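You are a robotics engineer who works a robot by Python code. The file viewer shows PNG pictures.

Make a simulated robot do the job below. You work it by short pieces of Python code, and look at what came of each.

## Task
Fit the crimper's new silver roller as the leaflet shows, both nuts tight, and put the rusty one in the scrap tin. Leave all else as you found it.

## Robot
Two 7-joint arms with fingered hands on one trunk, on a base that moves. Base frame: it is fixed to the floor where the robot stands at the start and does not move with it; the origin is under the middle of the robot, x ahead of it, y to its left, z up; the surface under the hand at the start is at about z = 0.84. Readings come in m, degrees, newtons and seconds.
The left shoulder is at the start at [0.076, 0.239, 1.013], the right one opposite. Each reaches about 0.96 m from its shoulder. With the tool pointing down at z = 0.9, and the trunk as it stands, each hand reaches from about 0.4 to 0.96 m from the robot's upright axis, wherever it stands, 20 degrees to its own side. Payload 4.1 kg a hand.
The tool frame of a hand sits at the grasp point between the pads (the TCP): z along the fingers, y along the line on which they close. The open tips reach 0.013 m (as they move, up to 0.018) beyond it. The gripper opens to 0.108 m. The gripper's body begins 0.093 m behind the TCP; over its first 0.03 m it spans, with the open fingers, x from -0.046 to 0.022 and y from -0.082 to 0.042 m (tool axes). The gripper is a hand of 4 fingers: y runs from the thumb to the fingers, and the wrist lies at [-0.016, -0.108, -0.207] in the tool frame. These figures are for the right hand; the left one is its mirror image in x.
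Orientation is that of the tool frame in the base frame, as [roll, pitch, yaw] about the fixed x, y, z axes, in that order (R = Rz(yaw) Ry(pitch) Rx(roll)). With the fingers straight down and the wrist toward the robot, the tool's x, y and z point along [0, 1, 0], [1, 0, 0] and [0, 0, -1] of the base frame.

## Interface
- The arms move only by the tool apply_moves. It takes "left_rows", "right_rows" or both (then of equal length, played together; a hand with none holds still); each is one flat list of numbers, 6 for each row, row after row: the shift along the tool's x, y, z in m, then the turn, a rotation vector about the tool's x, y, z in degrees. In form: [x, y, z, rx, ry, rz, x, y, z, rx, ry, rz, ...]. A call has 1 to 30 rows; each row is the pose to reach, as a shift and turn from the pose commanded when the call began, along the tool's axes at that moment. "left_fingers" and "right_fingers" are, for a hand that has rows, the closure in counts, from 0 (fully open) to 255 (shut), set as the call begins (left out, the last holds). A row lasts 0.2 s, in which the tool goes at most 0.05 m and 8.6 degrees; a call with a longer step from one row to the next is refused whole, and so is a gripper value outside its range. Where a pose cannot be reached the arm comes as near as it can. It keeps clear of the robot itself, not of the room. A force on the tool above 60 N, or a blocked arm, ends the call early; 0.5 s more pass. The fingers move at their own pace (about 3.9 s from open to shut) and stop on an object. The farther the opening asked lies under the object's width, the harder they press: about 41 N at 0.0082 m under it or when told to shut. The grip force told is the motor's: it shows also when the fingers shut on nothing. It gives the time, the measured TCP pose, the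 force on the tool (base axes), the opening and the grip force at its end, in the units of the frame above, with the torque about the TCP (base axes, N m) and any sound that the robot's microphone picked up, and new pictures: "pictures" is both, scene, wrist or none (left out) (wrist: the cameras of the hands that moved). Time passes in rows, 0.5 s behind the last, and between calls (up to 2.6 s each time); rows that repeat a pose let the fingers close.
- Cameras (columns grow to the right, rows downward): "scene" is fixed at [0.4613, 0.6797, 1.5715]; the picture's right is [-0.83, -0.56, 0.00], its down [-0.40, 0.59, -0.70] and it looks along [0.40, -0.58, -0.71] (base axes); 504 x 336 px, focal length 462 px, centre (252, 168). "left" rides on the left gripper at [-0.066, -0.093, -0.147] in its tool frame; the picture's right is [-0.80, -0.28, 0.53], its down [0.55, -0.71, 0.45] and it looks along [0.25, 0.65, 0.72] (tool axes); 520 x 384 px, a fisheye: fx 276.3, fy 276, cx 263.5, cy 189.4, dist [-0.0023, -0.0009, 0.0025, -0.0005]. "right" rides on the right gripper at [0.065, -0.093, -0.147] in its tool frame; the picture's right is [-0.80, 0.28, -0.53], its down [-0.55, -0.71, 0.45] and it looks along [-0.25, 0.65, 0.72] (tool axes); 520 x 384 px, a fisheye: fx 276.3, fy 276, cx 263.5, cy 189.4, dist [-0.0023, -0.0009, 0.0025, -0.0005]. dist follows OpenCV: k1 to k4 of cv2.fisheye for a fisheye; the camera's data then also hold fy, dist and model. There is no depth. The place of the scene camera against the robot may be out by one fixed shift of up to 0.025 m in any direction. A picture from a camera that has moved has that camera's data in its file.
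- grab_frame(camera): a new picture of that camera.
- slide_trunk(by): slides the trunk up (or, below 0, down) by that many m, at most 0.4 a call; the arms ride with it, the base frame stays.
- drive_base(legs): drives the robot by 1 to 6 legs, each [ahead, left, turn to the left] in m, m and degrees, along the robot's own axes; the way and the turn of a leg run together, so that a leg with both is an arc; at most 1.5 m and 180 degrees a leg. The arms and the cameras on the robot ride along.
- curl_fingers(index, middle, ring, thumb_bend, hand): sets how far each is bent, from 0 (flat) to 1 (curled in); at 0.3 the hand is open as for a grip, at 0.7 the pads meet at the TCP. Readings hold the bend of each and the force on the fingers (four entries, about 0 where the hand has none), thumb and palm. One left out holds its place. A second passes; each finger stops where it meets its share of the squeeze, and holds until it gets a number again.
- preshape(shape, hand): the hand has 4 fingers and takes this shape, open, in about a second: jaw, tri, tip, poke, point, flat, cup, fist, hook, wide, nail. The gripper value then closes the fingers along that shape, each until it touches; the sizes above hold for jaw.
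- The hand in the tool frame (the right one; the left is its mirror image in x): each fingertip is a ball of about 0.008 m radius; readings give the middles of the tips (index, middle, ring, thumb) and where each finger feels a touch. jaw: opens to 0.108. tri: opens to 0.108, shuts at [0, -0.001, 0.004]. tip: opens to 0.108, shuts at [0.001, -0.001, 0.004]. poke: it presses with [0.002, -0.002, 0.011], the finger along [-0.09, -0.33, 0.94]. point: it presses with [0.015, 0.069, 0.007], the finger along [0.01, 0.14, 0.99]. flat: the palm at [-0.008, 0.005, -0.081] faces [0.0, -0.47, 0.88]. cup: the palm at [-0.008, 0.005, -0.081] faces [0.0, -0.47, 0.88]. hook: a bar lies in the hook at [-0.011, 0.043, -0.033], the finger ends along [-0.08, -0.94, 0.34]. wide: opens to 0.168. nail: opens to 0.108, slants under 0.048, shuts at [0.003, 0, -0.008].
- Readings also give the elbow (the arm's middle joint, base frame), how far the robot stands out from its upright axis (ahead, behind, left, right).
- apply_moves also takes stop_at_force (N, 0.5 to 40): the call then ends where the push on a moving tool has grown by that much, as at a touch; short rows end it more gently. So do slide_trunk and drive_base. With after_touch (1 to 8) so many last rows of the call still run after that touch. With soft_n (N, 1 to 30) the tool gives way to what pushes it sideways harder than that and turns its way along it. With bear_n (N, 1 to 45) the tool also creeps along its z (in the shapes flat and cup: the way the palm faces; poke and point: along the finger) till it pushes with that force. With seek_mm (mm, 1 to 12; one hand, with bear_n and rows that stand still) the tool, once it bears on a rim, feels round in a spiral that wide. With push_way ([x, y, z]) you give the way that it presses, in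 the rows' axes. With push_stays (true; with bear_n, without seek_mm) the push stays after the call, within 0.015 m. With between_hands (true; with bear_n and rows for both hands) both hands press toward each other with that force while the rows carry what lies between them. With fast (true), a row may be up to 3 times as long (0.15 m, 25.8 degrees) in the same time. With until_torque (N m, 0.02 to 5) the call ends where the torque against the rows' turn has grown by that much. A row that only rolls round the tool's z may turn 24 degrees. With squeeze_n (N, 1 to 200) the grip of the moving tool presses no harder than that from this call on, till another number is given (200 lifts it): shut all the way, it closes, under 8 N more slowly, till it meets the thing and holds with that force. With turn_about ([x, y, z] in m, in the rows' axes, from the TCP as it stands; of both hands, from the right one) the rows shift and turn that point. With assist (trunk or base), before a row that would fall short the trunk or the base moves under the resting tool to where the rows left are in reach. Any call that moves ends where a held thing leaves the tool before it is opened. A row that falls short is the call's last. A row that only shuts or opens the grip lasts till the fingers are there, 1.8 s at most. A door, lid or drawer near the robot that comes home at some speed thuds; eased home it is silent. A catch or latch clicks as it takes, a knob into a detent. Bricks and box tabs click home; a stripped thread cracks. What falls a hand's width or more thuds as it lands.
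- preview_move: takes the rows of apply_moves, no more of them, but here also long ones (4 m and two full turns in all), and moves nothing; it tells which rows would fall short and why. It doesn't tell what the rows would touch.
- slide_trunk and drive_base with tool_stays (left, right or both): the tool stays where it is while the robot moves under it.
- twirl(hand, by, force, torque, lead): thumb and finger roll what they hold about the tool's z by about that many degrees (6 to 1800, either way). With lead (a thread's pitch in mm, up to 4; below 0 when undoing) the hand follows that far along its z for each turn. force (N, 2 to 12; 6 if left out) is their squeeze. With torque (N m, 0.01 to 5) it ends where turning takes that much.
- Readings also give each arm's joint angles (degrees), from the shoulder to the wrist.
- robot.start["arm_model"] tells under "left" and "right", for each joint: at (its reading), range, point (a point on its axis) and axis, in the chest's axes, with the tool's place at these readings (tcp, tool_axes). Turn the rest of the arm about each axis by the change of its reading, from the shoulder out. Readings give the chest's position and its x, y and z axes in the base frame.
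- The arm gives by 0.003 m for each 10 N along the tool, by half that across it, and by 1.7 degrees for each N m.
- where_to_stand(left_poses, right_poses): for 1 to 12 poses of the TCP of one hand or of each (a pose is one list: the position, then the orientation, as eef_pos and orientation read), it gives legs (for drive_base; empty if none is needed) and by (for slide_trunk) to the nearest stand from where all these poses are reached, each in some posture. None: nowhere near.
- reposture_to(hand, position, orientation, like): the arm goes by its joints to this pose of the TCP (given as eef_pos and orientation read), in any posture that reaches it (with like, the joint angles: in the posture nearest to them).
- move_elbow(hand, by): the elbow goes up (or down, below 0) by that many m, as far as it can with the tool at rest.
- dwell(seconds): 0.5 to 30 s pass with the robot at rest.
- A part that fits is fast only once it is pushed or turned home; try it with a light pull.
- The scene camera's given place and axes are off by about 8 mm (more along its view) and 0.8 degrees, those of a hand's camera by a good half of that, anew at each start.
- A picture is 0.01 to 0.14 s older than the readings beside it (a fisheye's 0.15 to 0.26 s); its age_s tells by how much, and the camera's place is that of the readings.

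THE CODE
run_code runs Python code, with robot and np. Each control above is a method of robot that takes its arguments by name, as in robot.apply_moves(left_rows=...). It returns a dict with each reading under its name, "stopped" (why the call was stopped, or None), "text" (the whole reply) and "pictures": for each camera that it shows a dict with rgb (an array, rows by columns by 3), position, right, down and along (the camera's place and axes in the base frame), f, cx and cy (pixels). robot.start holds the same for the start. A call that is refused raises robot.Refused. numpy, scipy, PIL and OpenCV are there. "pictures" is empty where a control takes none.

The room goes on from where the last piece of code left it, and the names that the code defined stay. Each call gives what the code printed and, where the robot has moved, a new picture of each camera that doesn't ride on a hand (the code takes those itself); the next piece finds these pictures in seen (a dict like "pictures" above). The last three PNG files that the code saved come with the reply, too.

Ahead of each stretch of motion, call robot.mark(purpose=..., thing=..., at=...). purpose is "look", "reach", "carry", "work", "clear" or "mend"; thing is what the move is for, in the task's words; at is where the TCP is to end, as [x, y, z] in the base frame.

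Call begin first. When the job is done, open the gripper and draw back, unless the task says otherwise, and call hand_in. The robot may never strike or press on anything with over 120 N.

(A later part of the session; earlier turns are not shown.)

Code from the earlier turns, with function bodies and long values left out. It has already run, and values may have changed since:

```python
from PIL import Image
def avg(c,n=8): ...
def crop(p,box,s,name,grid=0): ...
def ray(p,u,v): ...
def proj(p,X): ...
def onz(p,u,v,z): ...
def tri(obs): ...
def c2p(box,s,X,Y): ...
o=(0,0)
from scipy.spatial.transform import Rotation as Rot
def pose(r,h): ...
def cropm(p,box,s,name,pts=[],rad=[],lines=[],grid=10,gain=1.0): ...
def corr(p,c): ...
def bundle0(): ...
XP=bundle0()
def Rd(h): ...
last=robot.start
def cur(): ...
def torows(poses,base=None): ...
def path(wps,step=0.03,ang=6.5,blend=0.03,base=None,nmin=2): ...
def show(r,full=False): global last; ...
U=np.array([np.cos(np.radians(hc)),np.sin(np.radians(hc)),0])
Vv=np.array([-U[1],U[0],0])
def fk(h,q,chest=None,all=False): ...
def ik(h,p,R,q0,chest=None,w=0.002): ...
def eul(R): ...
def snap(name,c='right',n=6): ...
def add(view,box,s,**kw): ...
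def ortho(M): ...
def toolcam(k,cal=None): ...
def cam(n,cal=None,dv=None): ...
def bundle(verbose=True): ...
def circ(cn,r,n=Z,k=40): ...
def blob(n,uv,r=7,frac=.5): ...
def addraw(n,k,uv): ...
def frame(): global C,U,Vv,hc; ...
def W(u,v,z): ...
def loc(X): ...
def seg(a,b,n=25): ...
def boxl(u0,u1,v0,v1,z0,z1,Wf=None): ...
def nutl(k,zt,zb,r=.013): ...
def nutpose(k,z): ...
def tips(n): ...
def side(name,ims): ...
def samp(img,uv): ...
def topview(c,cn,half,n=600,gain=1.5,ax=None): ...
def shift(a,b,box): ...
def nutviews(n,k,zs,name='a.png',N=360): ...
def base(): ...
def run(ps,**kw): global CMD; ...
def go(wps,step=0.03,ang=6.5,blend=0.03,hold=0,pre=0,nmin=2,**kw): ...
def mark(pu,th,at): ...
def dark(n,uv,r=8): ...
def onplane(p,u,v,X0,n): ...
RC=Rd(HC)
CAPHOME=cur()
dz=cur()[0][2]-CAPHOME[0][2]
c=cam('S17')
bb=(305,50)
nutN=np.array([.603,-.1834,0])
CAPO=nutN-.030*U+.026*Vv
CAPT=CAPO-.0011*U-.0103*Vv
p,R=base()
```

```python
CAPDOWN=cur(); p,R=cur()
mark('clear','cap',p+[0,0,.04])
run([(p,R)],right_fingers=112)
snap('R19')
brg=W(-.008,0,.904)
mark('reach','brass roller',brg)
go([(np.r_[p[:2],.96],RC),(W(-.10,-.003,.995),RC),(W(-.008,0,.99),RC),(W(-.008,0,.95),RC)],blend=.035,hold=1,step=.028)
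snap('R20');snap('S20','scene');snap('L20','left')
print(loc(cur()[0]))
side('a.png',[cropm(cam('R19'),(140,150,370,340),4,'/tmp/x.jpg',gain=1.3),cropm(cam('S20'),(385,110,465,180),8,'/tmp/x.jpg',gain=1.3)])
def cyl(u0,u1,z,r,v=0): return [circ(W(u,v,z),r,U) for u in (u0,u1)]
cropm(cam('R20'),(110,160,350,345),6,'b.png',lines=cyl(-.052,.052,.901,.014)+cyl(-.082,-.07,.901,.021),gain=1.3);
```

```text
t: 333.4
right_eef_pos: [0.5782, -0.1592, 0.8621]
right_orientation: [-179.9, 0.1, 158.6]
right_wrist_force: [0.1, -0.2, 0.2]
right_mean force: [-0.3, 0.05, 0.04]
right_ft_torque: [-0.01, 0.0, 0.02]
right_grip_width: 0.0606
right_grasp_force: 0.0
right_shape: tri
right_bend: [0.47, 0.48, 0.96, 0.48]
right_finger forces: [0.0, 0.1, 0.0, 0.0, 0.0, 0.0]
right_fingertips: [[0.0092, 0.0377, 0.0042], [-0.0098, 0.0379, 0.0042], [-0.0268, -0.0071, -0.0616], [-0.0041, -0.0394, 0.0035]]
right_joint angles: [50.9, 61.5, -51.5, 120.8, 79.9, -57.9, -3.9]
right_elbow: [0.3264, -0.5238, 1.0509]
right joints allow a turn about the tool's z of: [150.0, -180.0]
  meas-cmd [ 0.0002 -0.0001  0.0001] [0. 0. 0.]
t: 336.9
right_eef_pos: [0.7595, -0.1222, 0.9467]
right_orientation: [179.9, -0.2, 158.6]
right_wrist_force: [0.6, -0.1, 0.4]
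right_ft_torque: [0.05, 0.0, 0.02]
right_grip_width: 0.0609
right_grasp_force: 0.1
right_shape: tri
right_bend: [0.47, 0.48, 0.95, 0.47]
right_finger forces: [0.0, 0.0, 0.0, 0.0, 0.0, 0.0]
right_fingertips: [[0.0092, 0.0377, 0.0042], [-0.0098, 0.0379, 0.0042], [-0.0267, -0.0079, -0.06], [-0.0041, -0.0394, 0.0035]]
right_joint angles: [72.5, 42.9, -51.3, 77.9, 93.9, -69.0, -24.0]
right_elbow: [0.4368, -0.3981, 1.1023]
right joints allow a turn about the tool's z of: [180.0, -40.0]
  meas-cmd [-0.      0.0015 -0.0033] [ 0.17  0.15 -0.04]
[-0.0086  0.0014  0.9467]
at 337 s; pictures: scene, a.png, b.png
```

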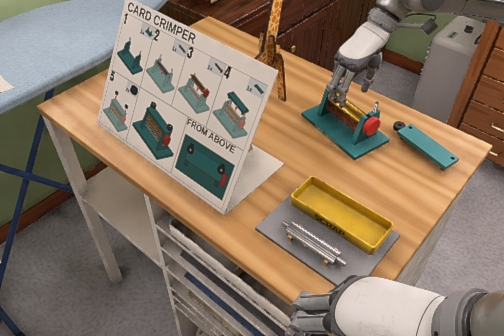

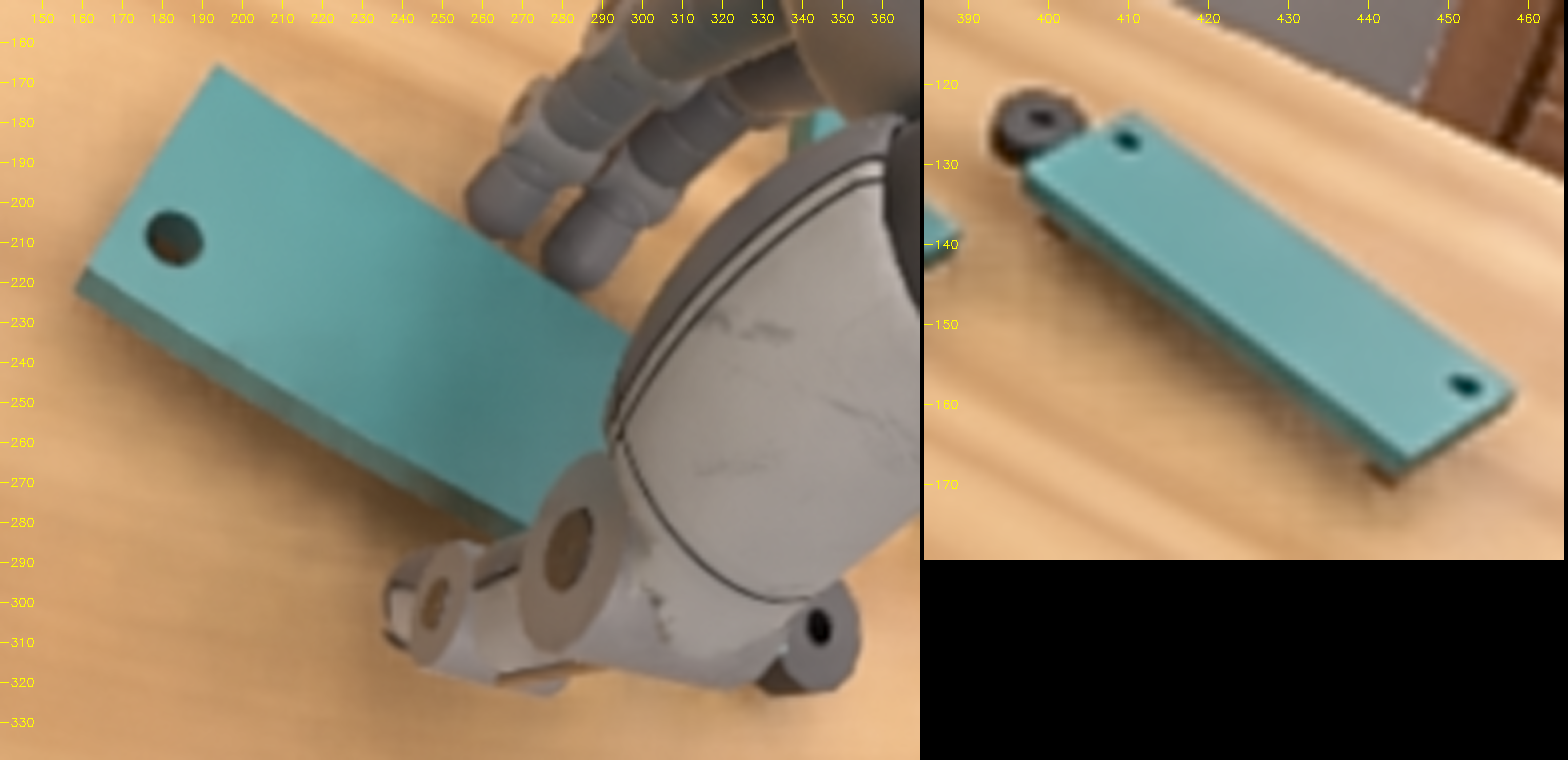

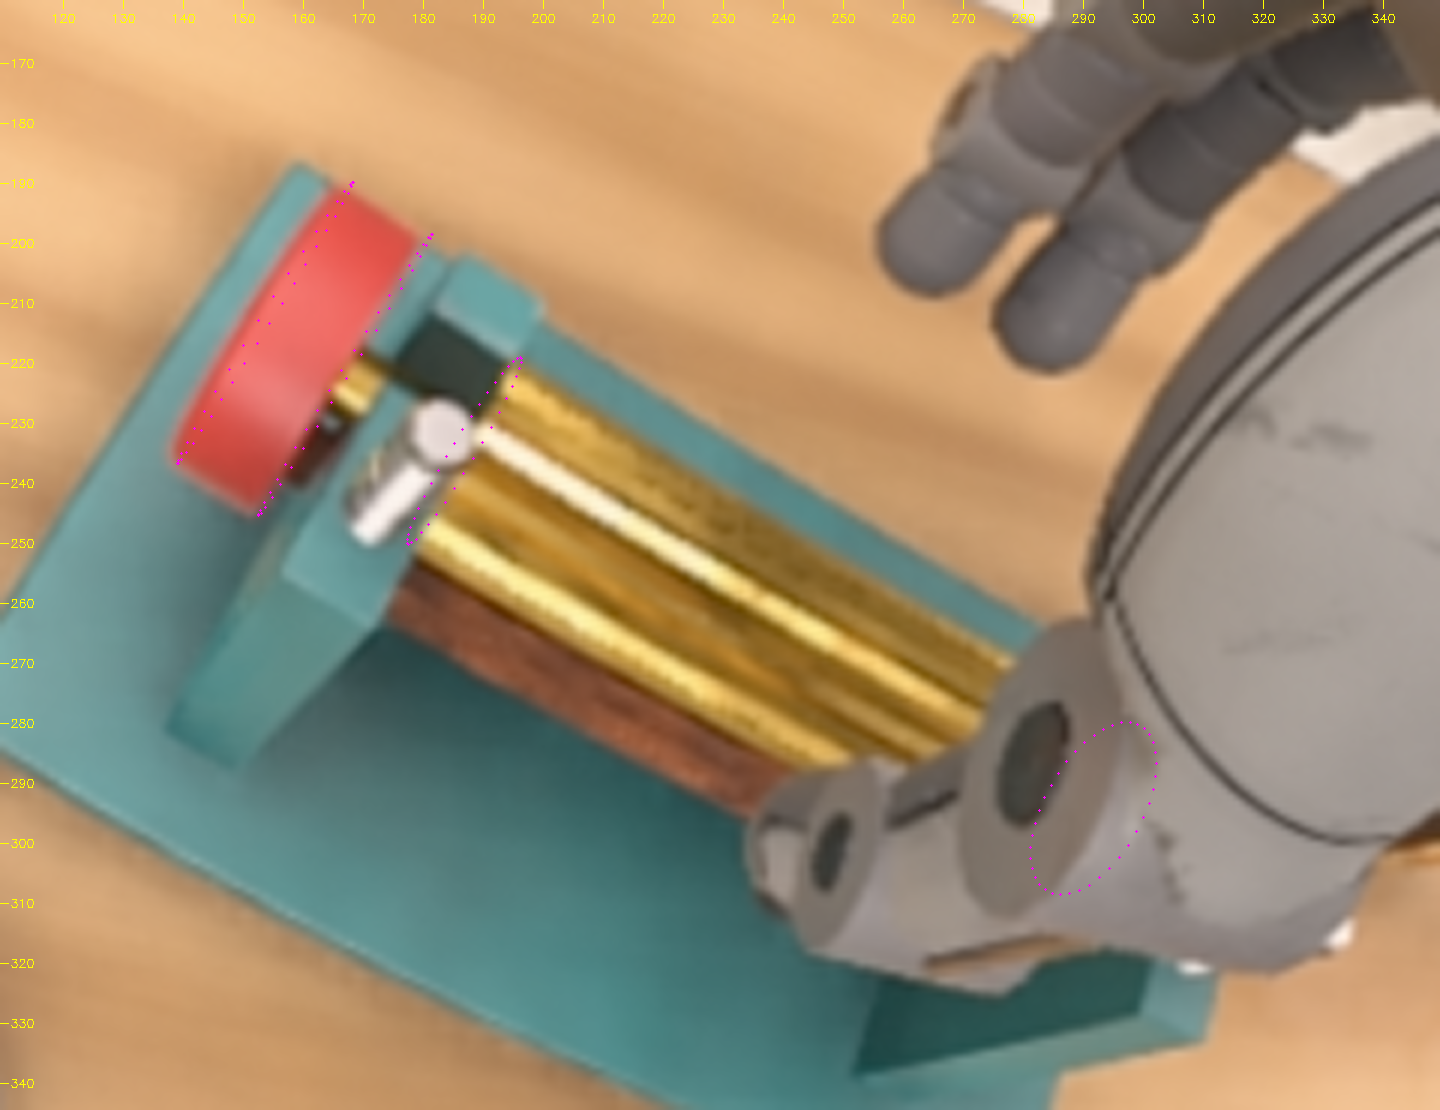

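```python
def ltips(): 
    p,R=cur(); return [loc(p+R@t) for t in np.array(last['right_fingertips'])[[0,1,3]]]
brg=W(-.008,0,.9042)
go([(brg+[-.001,-.001,.0015],RC)],step=.016,hold=1,right_fingers=150)
print(loc(cur()[0]),ltips())
CMD=None
if np.abs(cur()[0]-brg).max()<.003:
    run([(brg,RC)]*7,right_fingers=255,squeeze_n=18)
    snap('R21')
    print(loc(cur()[0]),ltips())
    cropm(cam('R21'),(130,150,350,335),6,'b.png',tips('R21'),[.008]*4,lines=cyl(-.052,.052,.901,.014)+cyl(-.083,-.071,.901,.021),gain=1.3);
```

```text
t: 338.6
right_eef_pos: [0.7589, -0.1239, 0.904]
right_orientation: [179.8, -0.2, 158.6]
right_wrist_force: [-0.2, 0.0, -0.4]
right_ft_torque: [0.02, 0.0, 0.01]
right_grip_width: 0.0443
right_grasp_force: 0.2
right_shape: tri
right_bend: [0.54, 0.54, 0.95, 0.54]
right_finger forces: [0.0, 0.1, 0.1, 0.1, 0.0, 0.0]
right_fingertips: [[0.0096, 0.0293, 0.0044], [-0.0099, 0.0296, 0.0044], [-0.0267, -0.0079, -0.06], [-0.0018, -0.0304, 0.0029]]
right_joint angles: [69.0, 42.0, -51.9, 77.9, 91.9, -66.3, -25.5]
right_elbow: [0.433, -0.4013, 1.0772]
right joints allow a turn about the tool's z of: [180.0, -40.0]
  meas-cmd [ 0.0004  0.0008 -0.0017] [ 0.26  0.11 -0.04]
[-0.0085 -0.0004  0.904 ] [array([-0.0181,  0.029 ,  0.8997]), array([0.0014, 0.0292, 0.8997]), array([-0.0068, -0.0308,  0.901 ])]
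t: 340.4
right_eef_pos: [0.7587, -0.1232, 0.9042]
right_orientation: [-179.8, 0.3, 158.7]
right_wrist_force: [0.6, 2.1, 0.0]
right_mean force: [0.33, 1.15, -0.1]
right_ft_torque: [-0.01, -0.01, 0.06]
right_grip_width: 0.0229
right_grasp_force: 17.9
right_shape: tri
right_bend: [0.62, 0.62, 0.98, 0.61]
right_finger forces: [9.2, 8.3, 0.0, 0.0, 15.1, 0.2]
right_fingertips: [[0.0085, 0.0179, 0.004], [-0.0096, 0.0191, 0.004], [-0.0264, -0.0074, -0.0651], [-0.0012, -0.0195, 0.0035]]
right_touch: [[0.0095, 0.0148, 0.0034], [-0.0101, 0.0144, 0.0033], -, [-0.0009, -0.014, 0.0023]]
right_joint angles: [69.1, 41.9, -52.2, 77.9, 91.4, -66.3, -25.4]
right_elbow: [0.4324, -0.4008, 1.0783]
right joints allow a turn about the tool's z of: [180.0, -40.0]
  meas-cmd [-0.0008  0.0005  0.    ] [-0.3  -0.21  0.06]
[-0.009   0.0002  0.9042] [array([-0.0175,  0.0181,  0.9001]), array([0.0006, 0.0193, 0.9002]), array([-0.0077, -0.0193,  0.9008])]
at 340 s; pictures: scene, b.png
```

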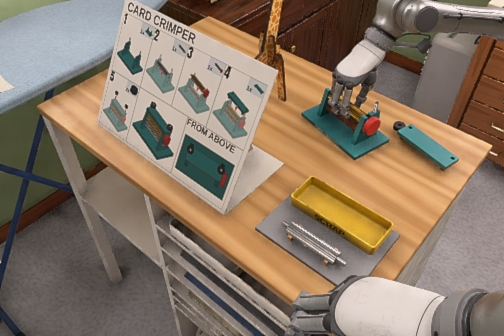

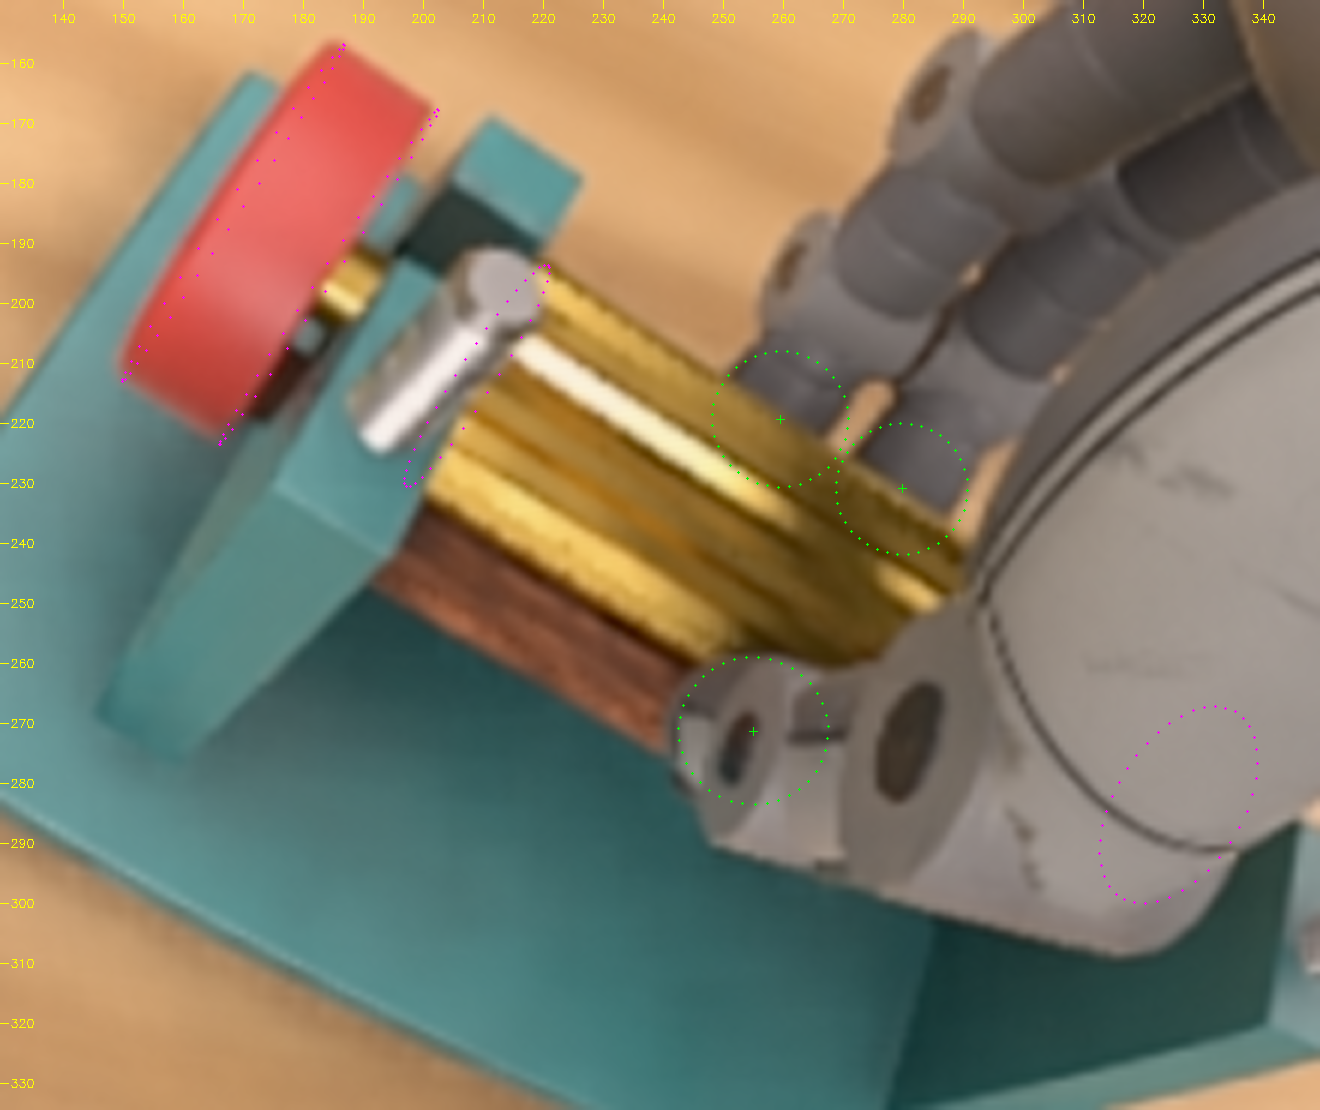

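```python
BRHOME=cur()
BRT=np.array([.69,.018,0])
mark('carry','brass roller',BRT+[0,0,.861])
p,R=base()
go([(p+[0,0,.055],R)],step=.008,stop_at_force=15)
snap('R22');snap('S22','scene')
print(loc(cur()[0]),ltips())
def inhand(lines,home,now):
    return [[now[0]+now[1]@home[1].T@(X-home[0]) for X in L] for L in lines]
BL=cyl(-.052,.052,.901,.014)+cyl(-.083,-.071,.901,.021)+cyl(.052,.07,.901,.004)
cropm(cam('R22'),(110,150,350,345),6,'a.png',lines=inhand(BL,BRHOME,cur()),gain=1.3)
cropm(cam('S22'),(305,60,395,150),12,'b.png',lines=inhand(BL,BRHOME,cur()),gain=1.3);
```

```text
t: 343.2
right_eef_pos: [0.7604, -0.1251, 0.9585]
right_orientation: [-179.8, 0.3, 158.6]
right_wrist_force: [-0.2, -0.3, -2.5]
right_ft_torque: [0.0, -0.04, 0.0]
right_grip_width: 0.0223
right_grasp_force: 17.4
right_shape: tri
right_bend: [0.63, 0.62, 1.0, 0.6]
right_finger forces: [8.2, 7.2, 0.1, 0.0, 15.7, 0.0]
right_fingertips: [[0.0085, 0.0179, 0.004], [-0.009, 0.0181, 0.0038], [-0.0267, -0.0044, -0.0712], [-0.0007, -0.0199, 0.0028]]
right_touch: [[0.0079, 0.0125, 0.0026], [-0.0087, 0.0137, 0.0028], -, [-0.0007, -0.0142, 0.0019]]
right_joint angles: [73.0, 43.0, -50.2, 78.1, 93.3, -70.5, -23.6]
right_elbow: [0.4342, -0.3955, 1.1071]
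right joints allow a turn about the tool's z of: [180.0, -40.0]
  meas-cmd [ 0.0009 -0.0014 -0.0007] [-0.3  -0.21 -0.04]
[-0.0067 -0.0009  0.9585] [array([-0.0152,  0.017 ,  0.9544]), array([0.0023, 0.0171, 0.9547]), array([-0.006 , -0.0209,  0.9558])]
at 343 s; pictures: scene, a.png, b.png
```

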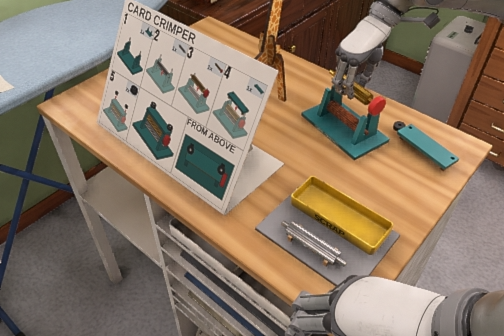

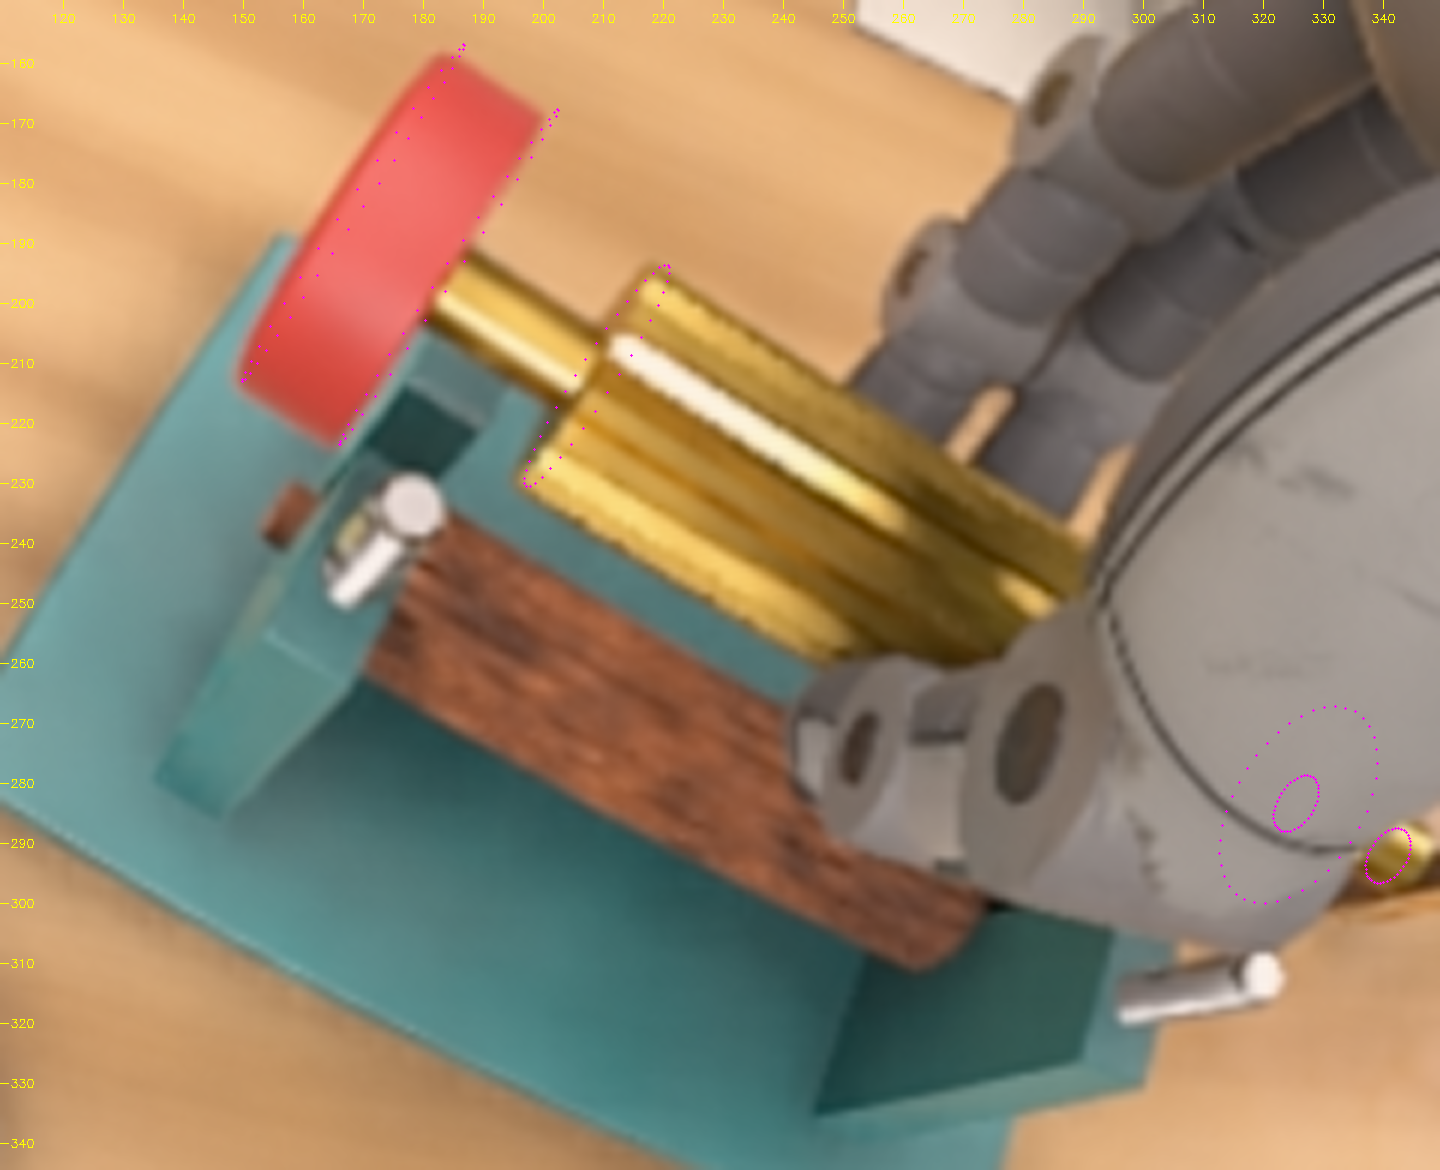

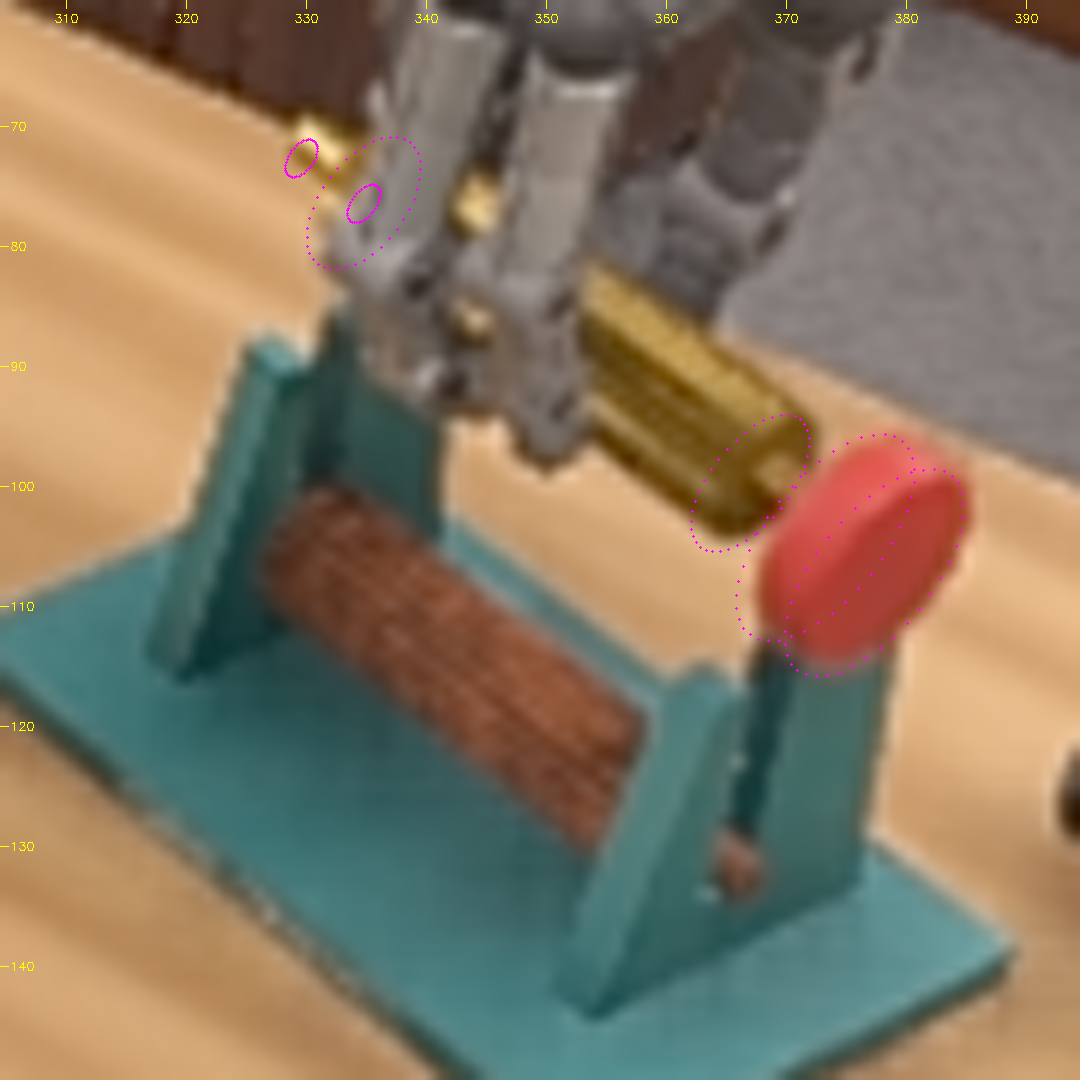

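```python
RB=Rot.from_rotvec(Vv*np.radians(3.26)).as_matrix()@RC
p,R=base()
go([(p+.03*Vv+[0,0,.008],R),(BRT+[0,0,.955]-.01*Vv,RB),(BRT+[0,0,.871],RB)],blend=.04,step=.025)
run([(BRT+[0,0,z],RB) for z in [.867,.864,.862,.8605,.859,.8575,.856]],stop_at_force=3.5)
snap('R23');snap('S23','scene');snap('L23','left')
cropm(cam('R23'),(110,130,370,345),5,'a.png',lines=inhand(BL,BRHOME,cur()),gain=1.3)
RL=cyl(-.052,.052,.873,.014)+cyl(-.07,.07,.873,.004)
side('b.png',[cropm(cam('S23'),(310,75,395,190),8,'/tmp/x.jpg',lines=RL+inhand(BL,BRHOME,cur()),gain=1.3),cropm(cam('L23'),(430,20,520,110),8,'/tmp/x.jpg',lines=inhand(BL,BRHOME,cur()),gain=1.3)])
side('c.png',[cropm(cam('S22'),(315,85,380,145),10,'/tmp/x.jpg',lines=RL,gain=1.3),cropm(cam('R22'),(140,210,290,320),6,'/tmp/x.jpg',lines=RL,gain=1.3)])
print([min(X[2] for X in L) for L in inhand(BL,BRHOME,cur())])
```

```text
t: 346.1
right_eef_pos: [0.6896, 0.0189, 0.8696]
right_orientation: [-179.9, -3.3, 158.6]
right_wrist_force: [-0.2, 0.3, -2.2]
right_ft_torque: [0.0, -0.02, 0.02]
right_grip_width: 0.0223
right_grasp_force: 18.2
right_shape: tri
right_bend: [0.63, 0.63, 1.0, 0.6]
right_finger forces: [8.2, 7.3, 0.0, 0.1, 15.7, 0.0]
right_fingertips: [[0.0085, 0.0179, 0.004], [-0.009, 0.0181, 0.0038], [-0.0267, -0.0044, -0.0712], [-0.0007, -0.0199, 0.0028]]
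right_touch: [[0.0093, 0.0131, 0.0031], [-0.0085, 0.013, 0.0032], -, [-0.0013, -0.0149, 0.0015]]
right_joint angles: [67.7, 33.3, -57.9, 89.3, 80.0, -61.3, -4.4]
right_elbow: [0.4443, -0.3506, 1.0469]
right joints allow a turn about the tool's z of: [180.0, -70.0]
  meas-cmd [-0.0004  0.0009 -0.0014] [-0.08  0.07 -0.04]
t: 348.3
right_eef_pos: [0.6898, 0.0195, 0.8575]
right_orientation: [-179.9, -3.3, 158.6]
right_wrist_force: [-0.2, -0.1, -0.6]
right_ft_torque: [0.03, -0.01, -0.03]
right_grip_width: 0.0216
right_grasp_force: 17.8
right_shape: tri
right_bend: [0.62, 0.62, 1.0, 0.6]
right_finger forces: [7.6, 7.5, 0.1, 0.0, 15.7, 0.0]
right_fingertips: [[0.0101, 0.0186, 0.0047], [-0.009, 0.0181, 0.0038], [-0.0267, -0.0044, -0.0712], [-0.0007, -0.0199, 0.0028]]
right_touch: [[0.0099, 0.0132, 0.002], [-0.01, 0.0136, 0.003], -, [-0.0011, -0.0153, 0.0025]]
right_joint angles: [66.9, 32.7, -58.3, 88.7, 79.3, -60.6, -4.9]
right_elbow: [0.4396, -0.3519, 1.0396]
right joints allow a turn about the tool's z of: [180.0, -60.0]
stopped in row 7 (right hand): the force on the tool changed by as much as was asked; the commanded pose now lies on the row's line, as far along as the tool got
[np.float64(0.8430364469929978), np.float64(0.8365060554352272), np.float64(0.837997261420511), np.float64(0.8372437547023067), np.float64(0.846485690570248), np.float64(0.8453554304929415)]
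at 348 s; pictures: scene, a.png, b.png, c.png
```

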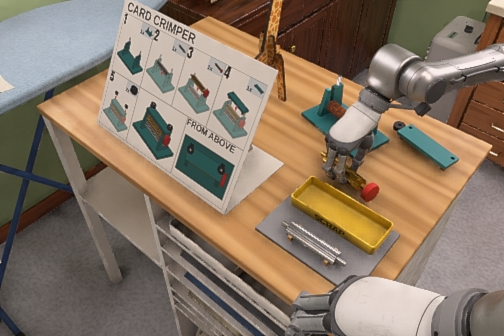

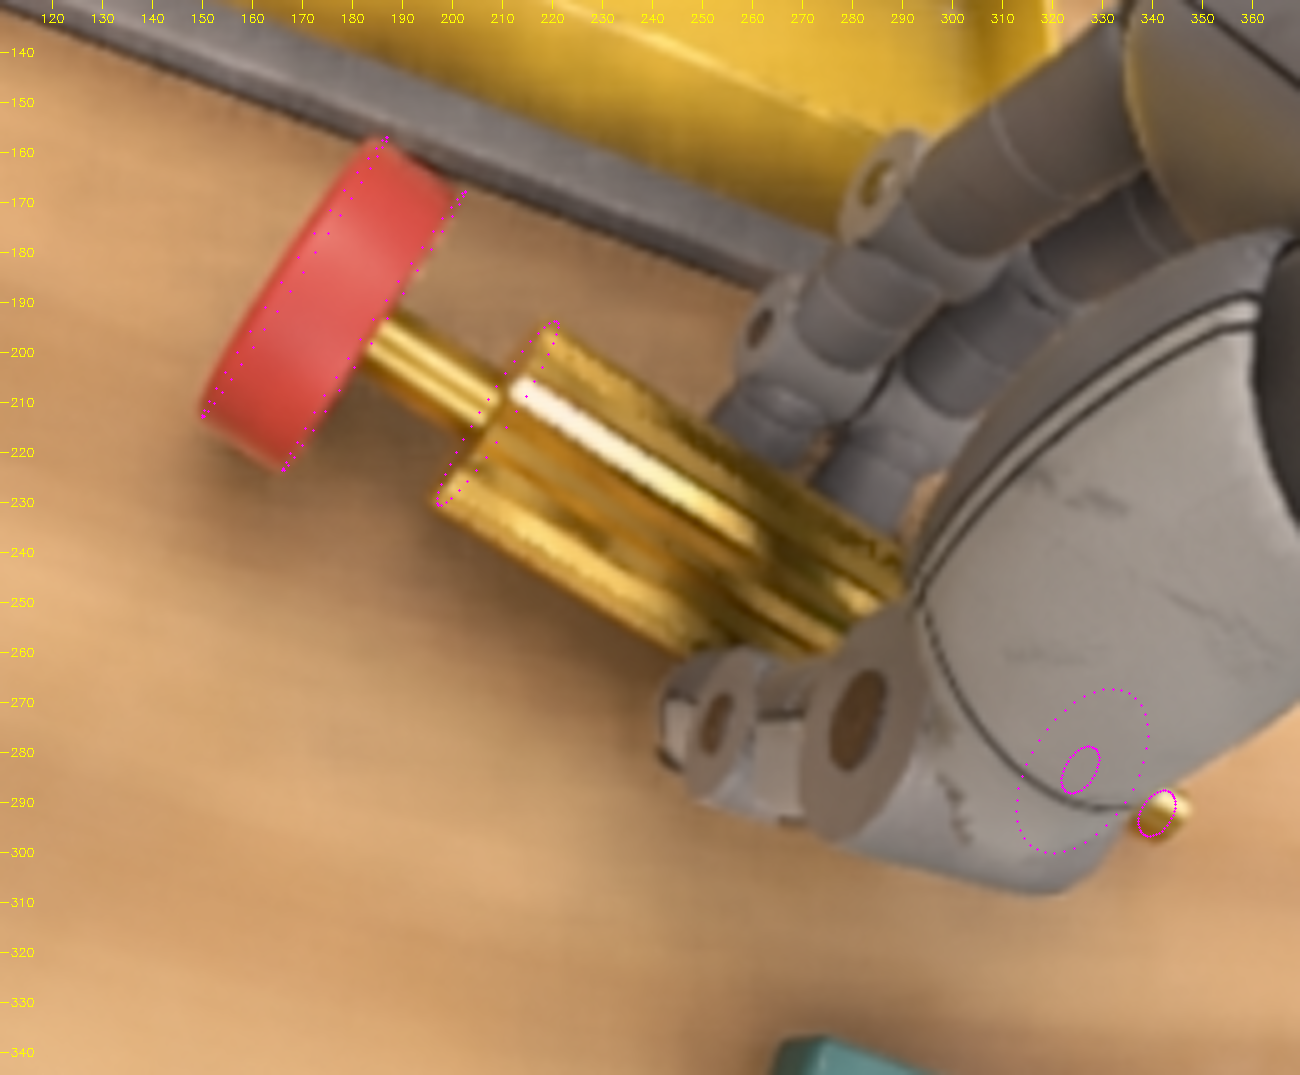

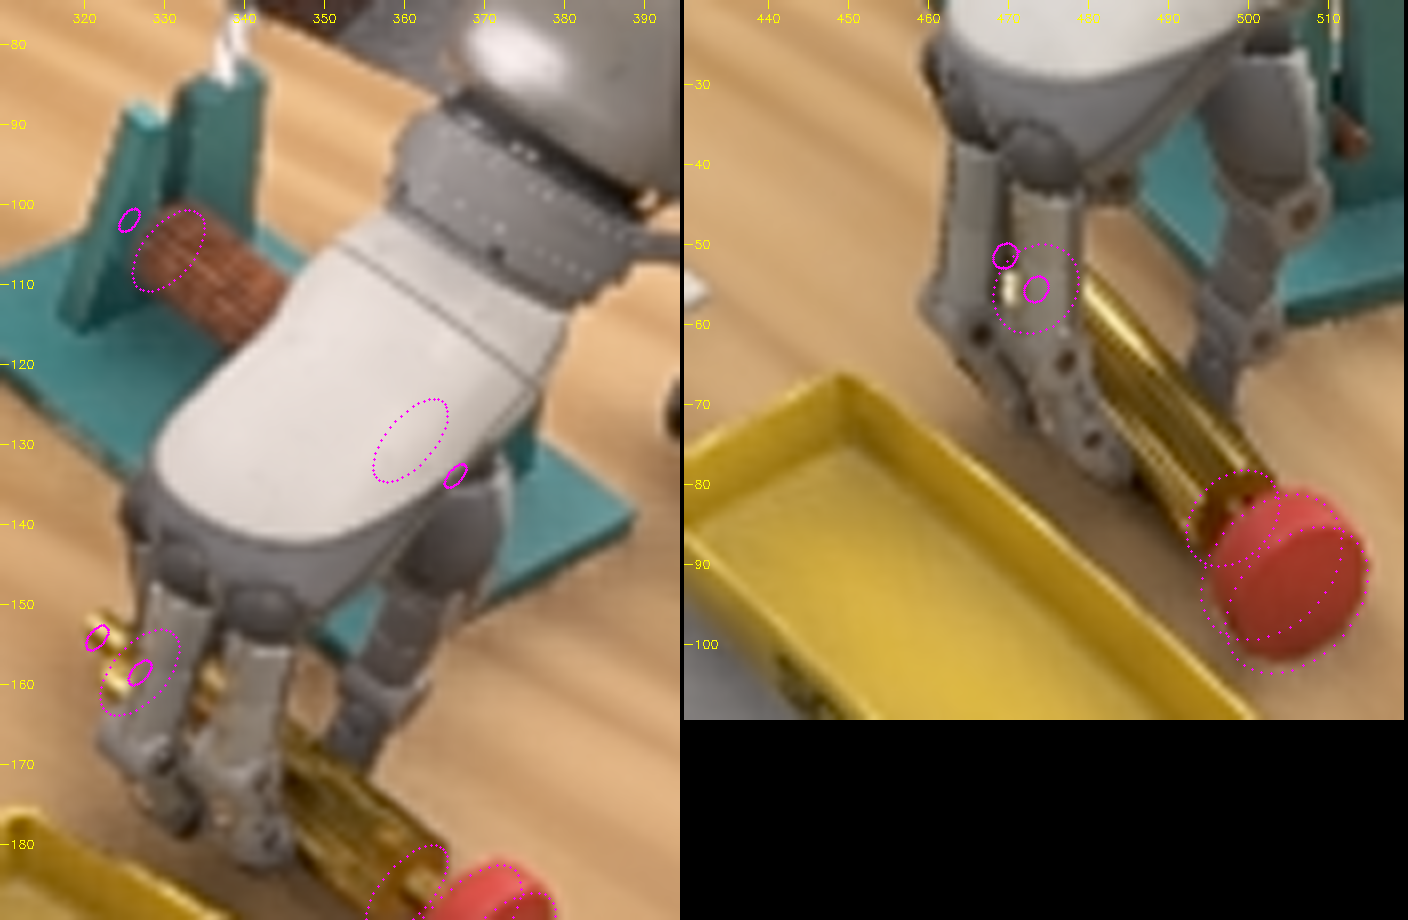

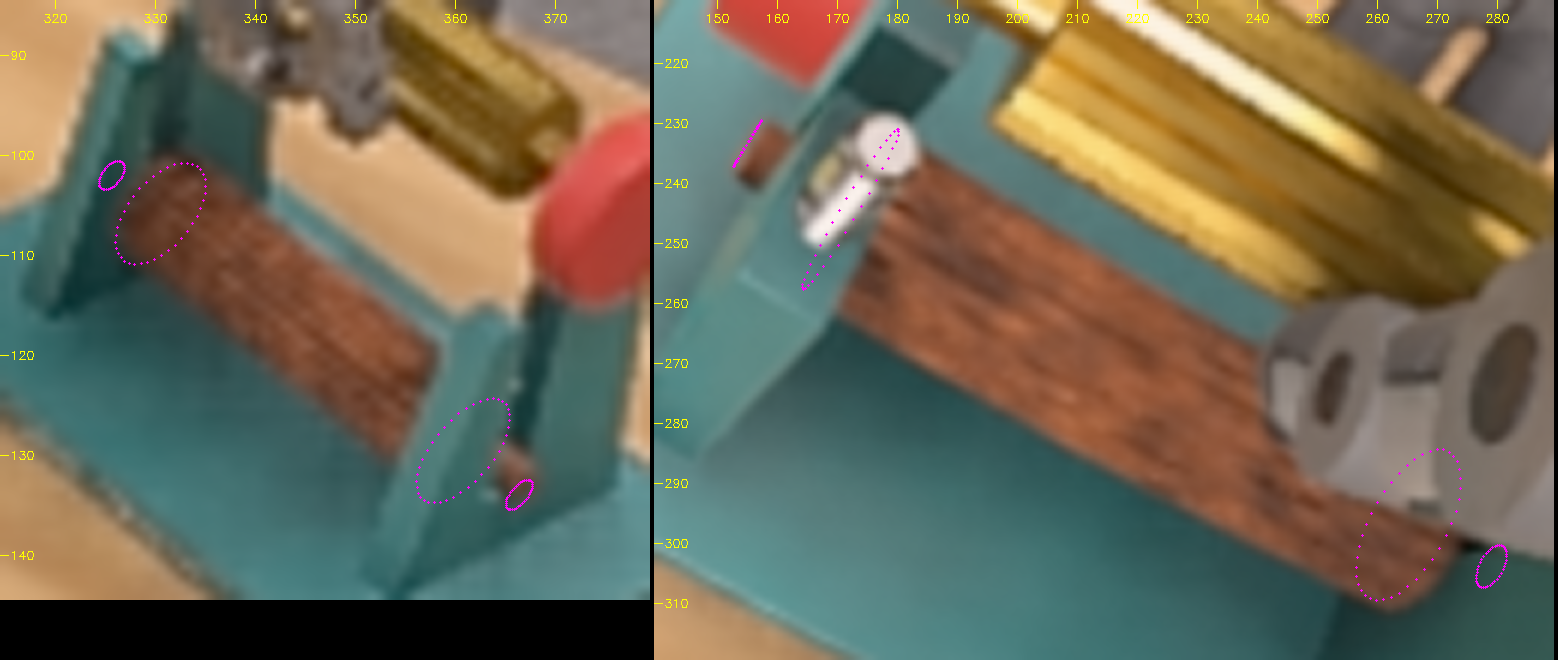

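```python
BRDOWN=cur(); p,R=cur()
mark('clear','brass roller',p+[0,0,.04])
run([(p,R)],right_fingers=150)
snap('R24')
cropm(cam('R24'),(110,130,370,345),5,'a.png',lines=inhand(BL,BRHOME,BRDOWN),gain=1.3);
```

```text
t: 349.6
right_eef_pos: [0.6907, 0.0187, 0.8579]
right_orientation: [-179.9, -3.3, 158.6]
right_wrist_force: [0.6, -0.3, -0.8]
right_mean force: [0.15, -0.07, -0.27]
right_ft_torque: [0.02, -0.02, 0.0]
right_grip_width: 0.0434
right_grasp_force: 0.1
right_shape: tri
right_bend: [0.53, 0.54, 0.96, 0.54]
right_finger forces: [0.0, 0.1, 0.1, 0.0, 0.1, 0.0]
right_fingertips: [[0.0091, 0.0295, 0.0052], [-0.0098, 0.0303, 0.0043], [-0.0268, -0.0086, -0.0612], [-0.0034, -0.0307, 0.0034]]
right_joint angles: [66.8, 32.8, -58.3, 88.8, 79.2, -60.6, -4.8]
right_elbow: [0.4396, -0.3519, 1.0396]
right joints allow a turn about the tool's z of: [180.0, -60.0]
  meas-cmd [ 0.0009 -0.0008  0.0004] [0. 0. 0.]
at 350 s; pictures: scene, a.png
```

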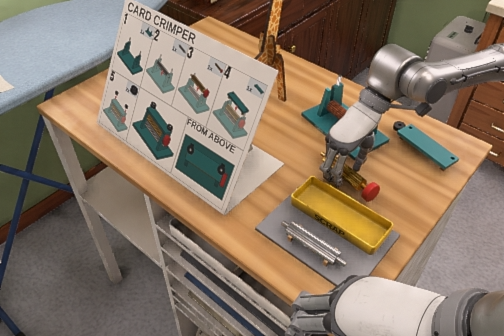

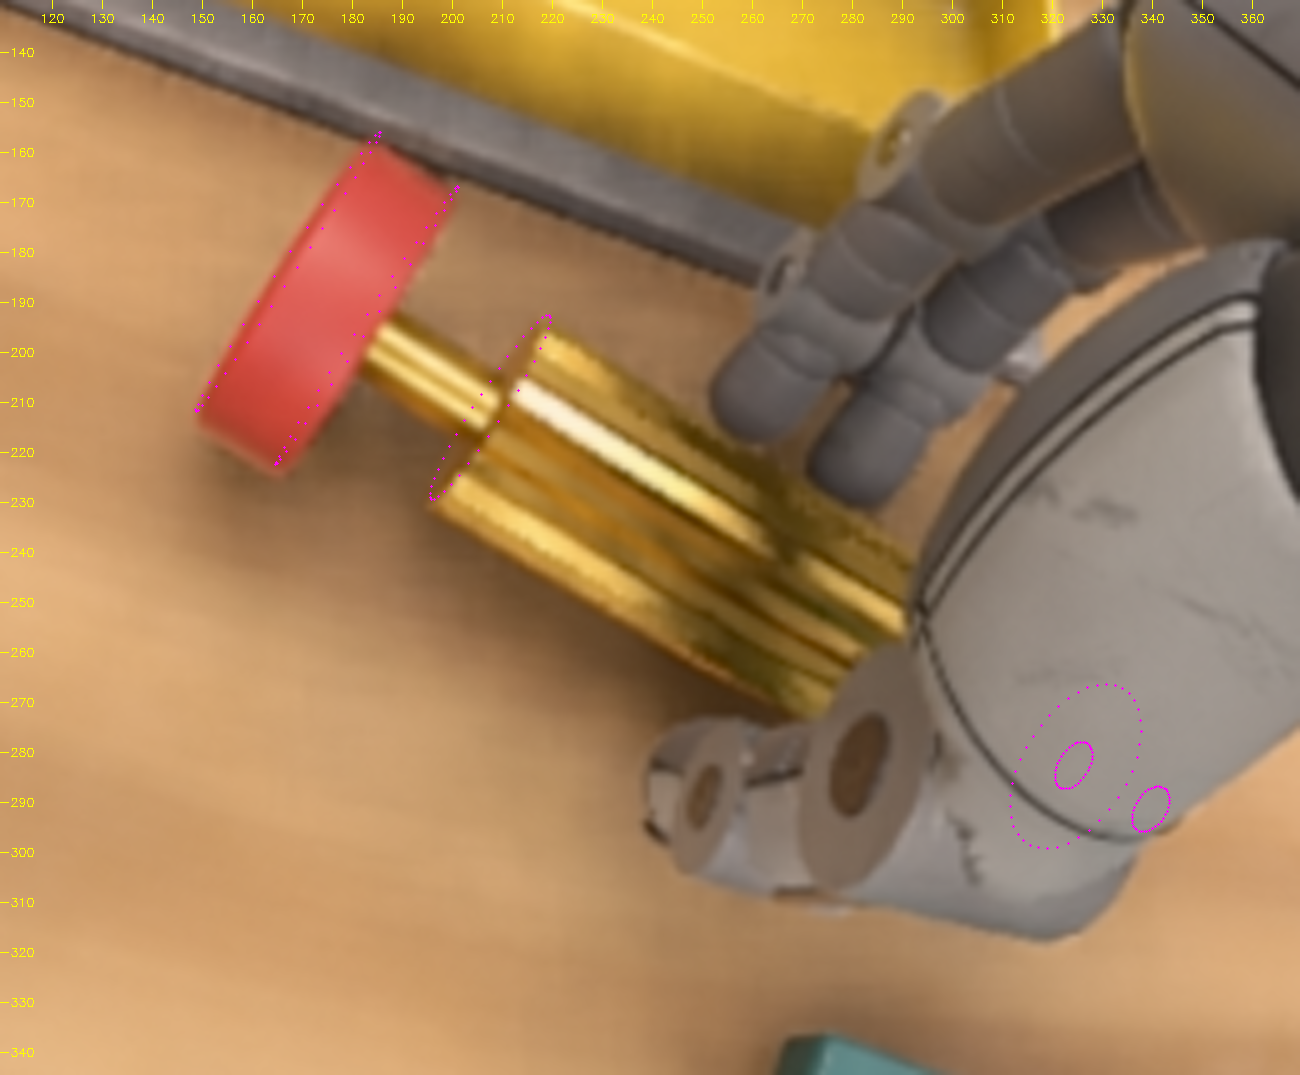

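```python
rg=W(-.004,-.0005,.877)
mark('reach','rusty roller',rg)
p,R=base()
go([(np.r_[p[:2],.96],RB),(W(-.02,.012,.98),RC),(W(-.004,-.0005,.975),RC),(W(-.004,-.0005,.912),RC)],blend=.03,step=.026,hold=1)
snap('R25'); print(loc(cur()[0]))
e=cur()[0]-base()[0]
go([(rg-e*[1,1,.7],RC)],step=.01,stop_at_force=5)
snap('R26');snap('S26','scene');snap('L26','left')
print(loc(cur()[0]),ltips())
RL=cyl(-.052,.052,.874,.0138,-.001)+cyl(-.07,.07,.874,.004,-.001)
cropm(cam('R26'),(130,130,350,335),6,'a.png',tips('R26'),[.008]*4,lines=RL,gain=1.3)
side('b.png',[cropm(cam('S26'),(310,65,395,210),7,'/tmp/x.jpg',lines=RL+inhand(BL,BRHOME,BRDOWN),gain=1.3),cropm(cam('L26'),(440,0,520,110),9,'/tmp/x.jpg',lines=RL+inhand(BL,BRHOME,BRDOWN),gain=1.3)])
```

```text
t: 353.1
right_eef_pos: [0.7648, -0.1273, 0.912]
right_orientation: [-180.0, -0.1, 158.7]
right_wrist_force: [-0.9, 0.1, 0.7]
right_ft_torque: [0.0, -0.05, 0.02]
right_grip_width: 0.0448
right_grasp_force: 0.1
right_shape: tri
right_bend: [0.53, 0.54, 0.95, 0.52]
right_finger forces: [0.1, 0.0, 0.0, 0.1, 0.1, 0.0]
right_fingertips: [[0.0091, 0.0295, 0.0052], [-0.0098, 0.0303, 0.0043], [-0.0271, -0.008, -0.0601], [-0.0034, -0.0307, 0.0034]]
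right_joint angles: [68.9, 40.8, -49.8, 75.9, 91.0, -68.3, -26.7]
right_elbow: [0.436, -0.3934, 1.0779]
right joints allow a turn about the tool's z of: [180.0, -40.0]
  meas-cmd [ 0.0017 -0.0016  0.    ] [0.04 0.09 0.06]
[-0.0018 -0.0014  0.912 ]
t: 355.1
right_eef_pos: [0.7603, -0.1256, 0.8765]
right_orientation: [-180.0, -0.1, 158.7]
right_wrist_force: [0.0, -0.5, -0.4]
right_ft_torque: [-0.03, -0.03, -0.01]
right_grip_width: 0.0448
right_grasp_force: 0.1
right_shape: tri
right_bend: [0.53, 0.54, 0.95, 0.52]
right_finger forces: [0.0, 0.0, 0.0, 0.1, 0.0, 0.1]
right_fingertips: [[0.0091, 0.0295, 0.0052], [-0.0098, 0.0303, 0.0043], [-0.0271, -0.008, -0.0601], [-0.0034, -0.0307, 0.0034]]
right_joint angles: [66.1, 40.1, -50.5, 76.4, 89.2, -66.0, -27.3]
right_elbow: [0.4268, -0.3956, 1.0603]
right joints allow a turn about the tool's z of: [180.0, -40.0]
  meas-cmd [-0.001  -0.0016 -0.0005] [0.04 0.09 0.06]
[-0.0066 -0.0014  0.8765] [array([-0.0157,  0.028 ,  0.8713]), array([0.0032, 0.0289, 0.8722]), array([-0.0032, -0.0321,  0.8731])]
at 355 s; pictures: scene, a.png, b.png
```

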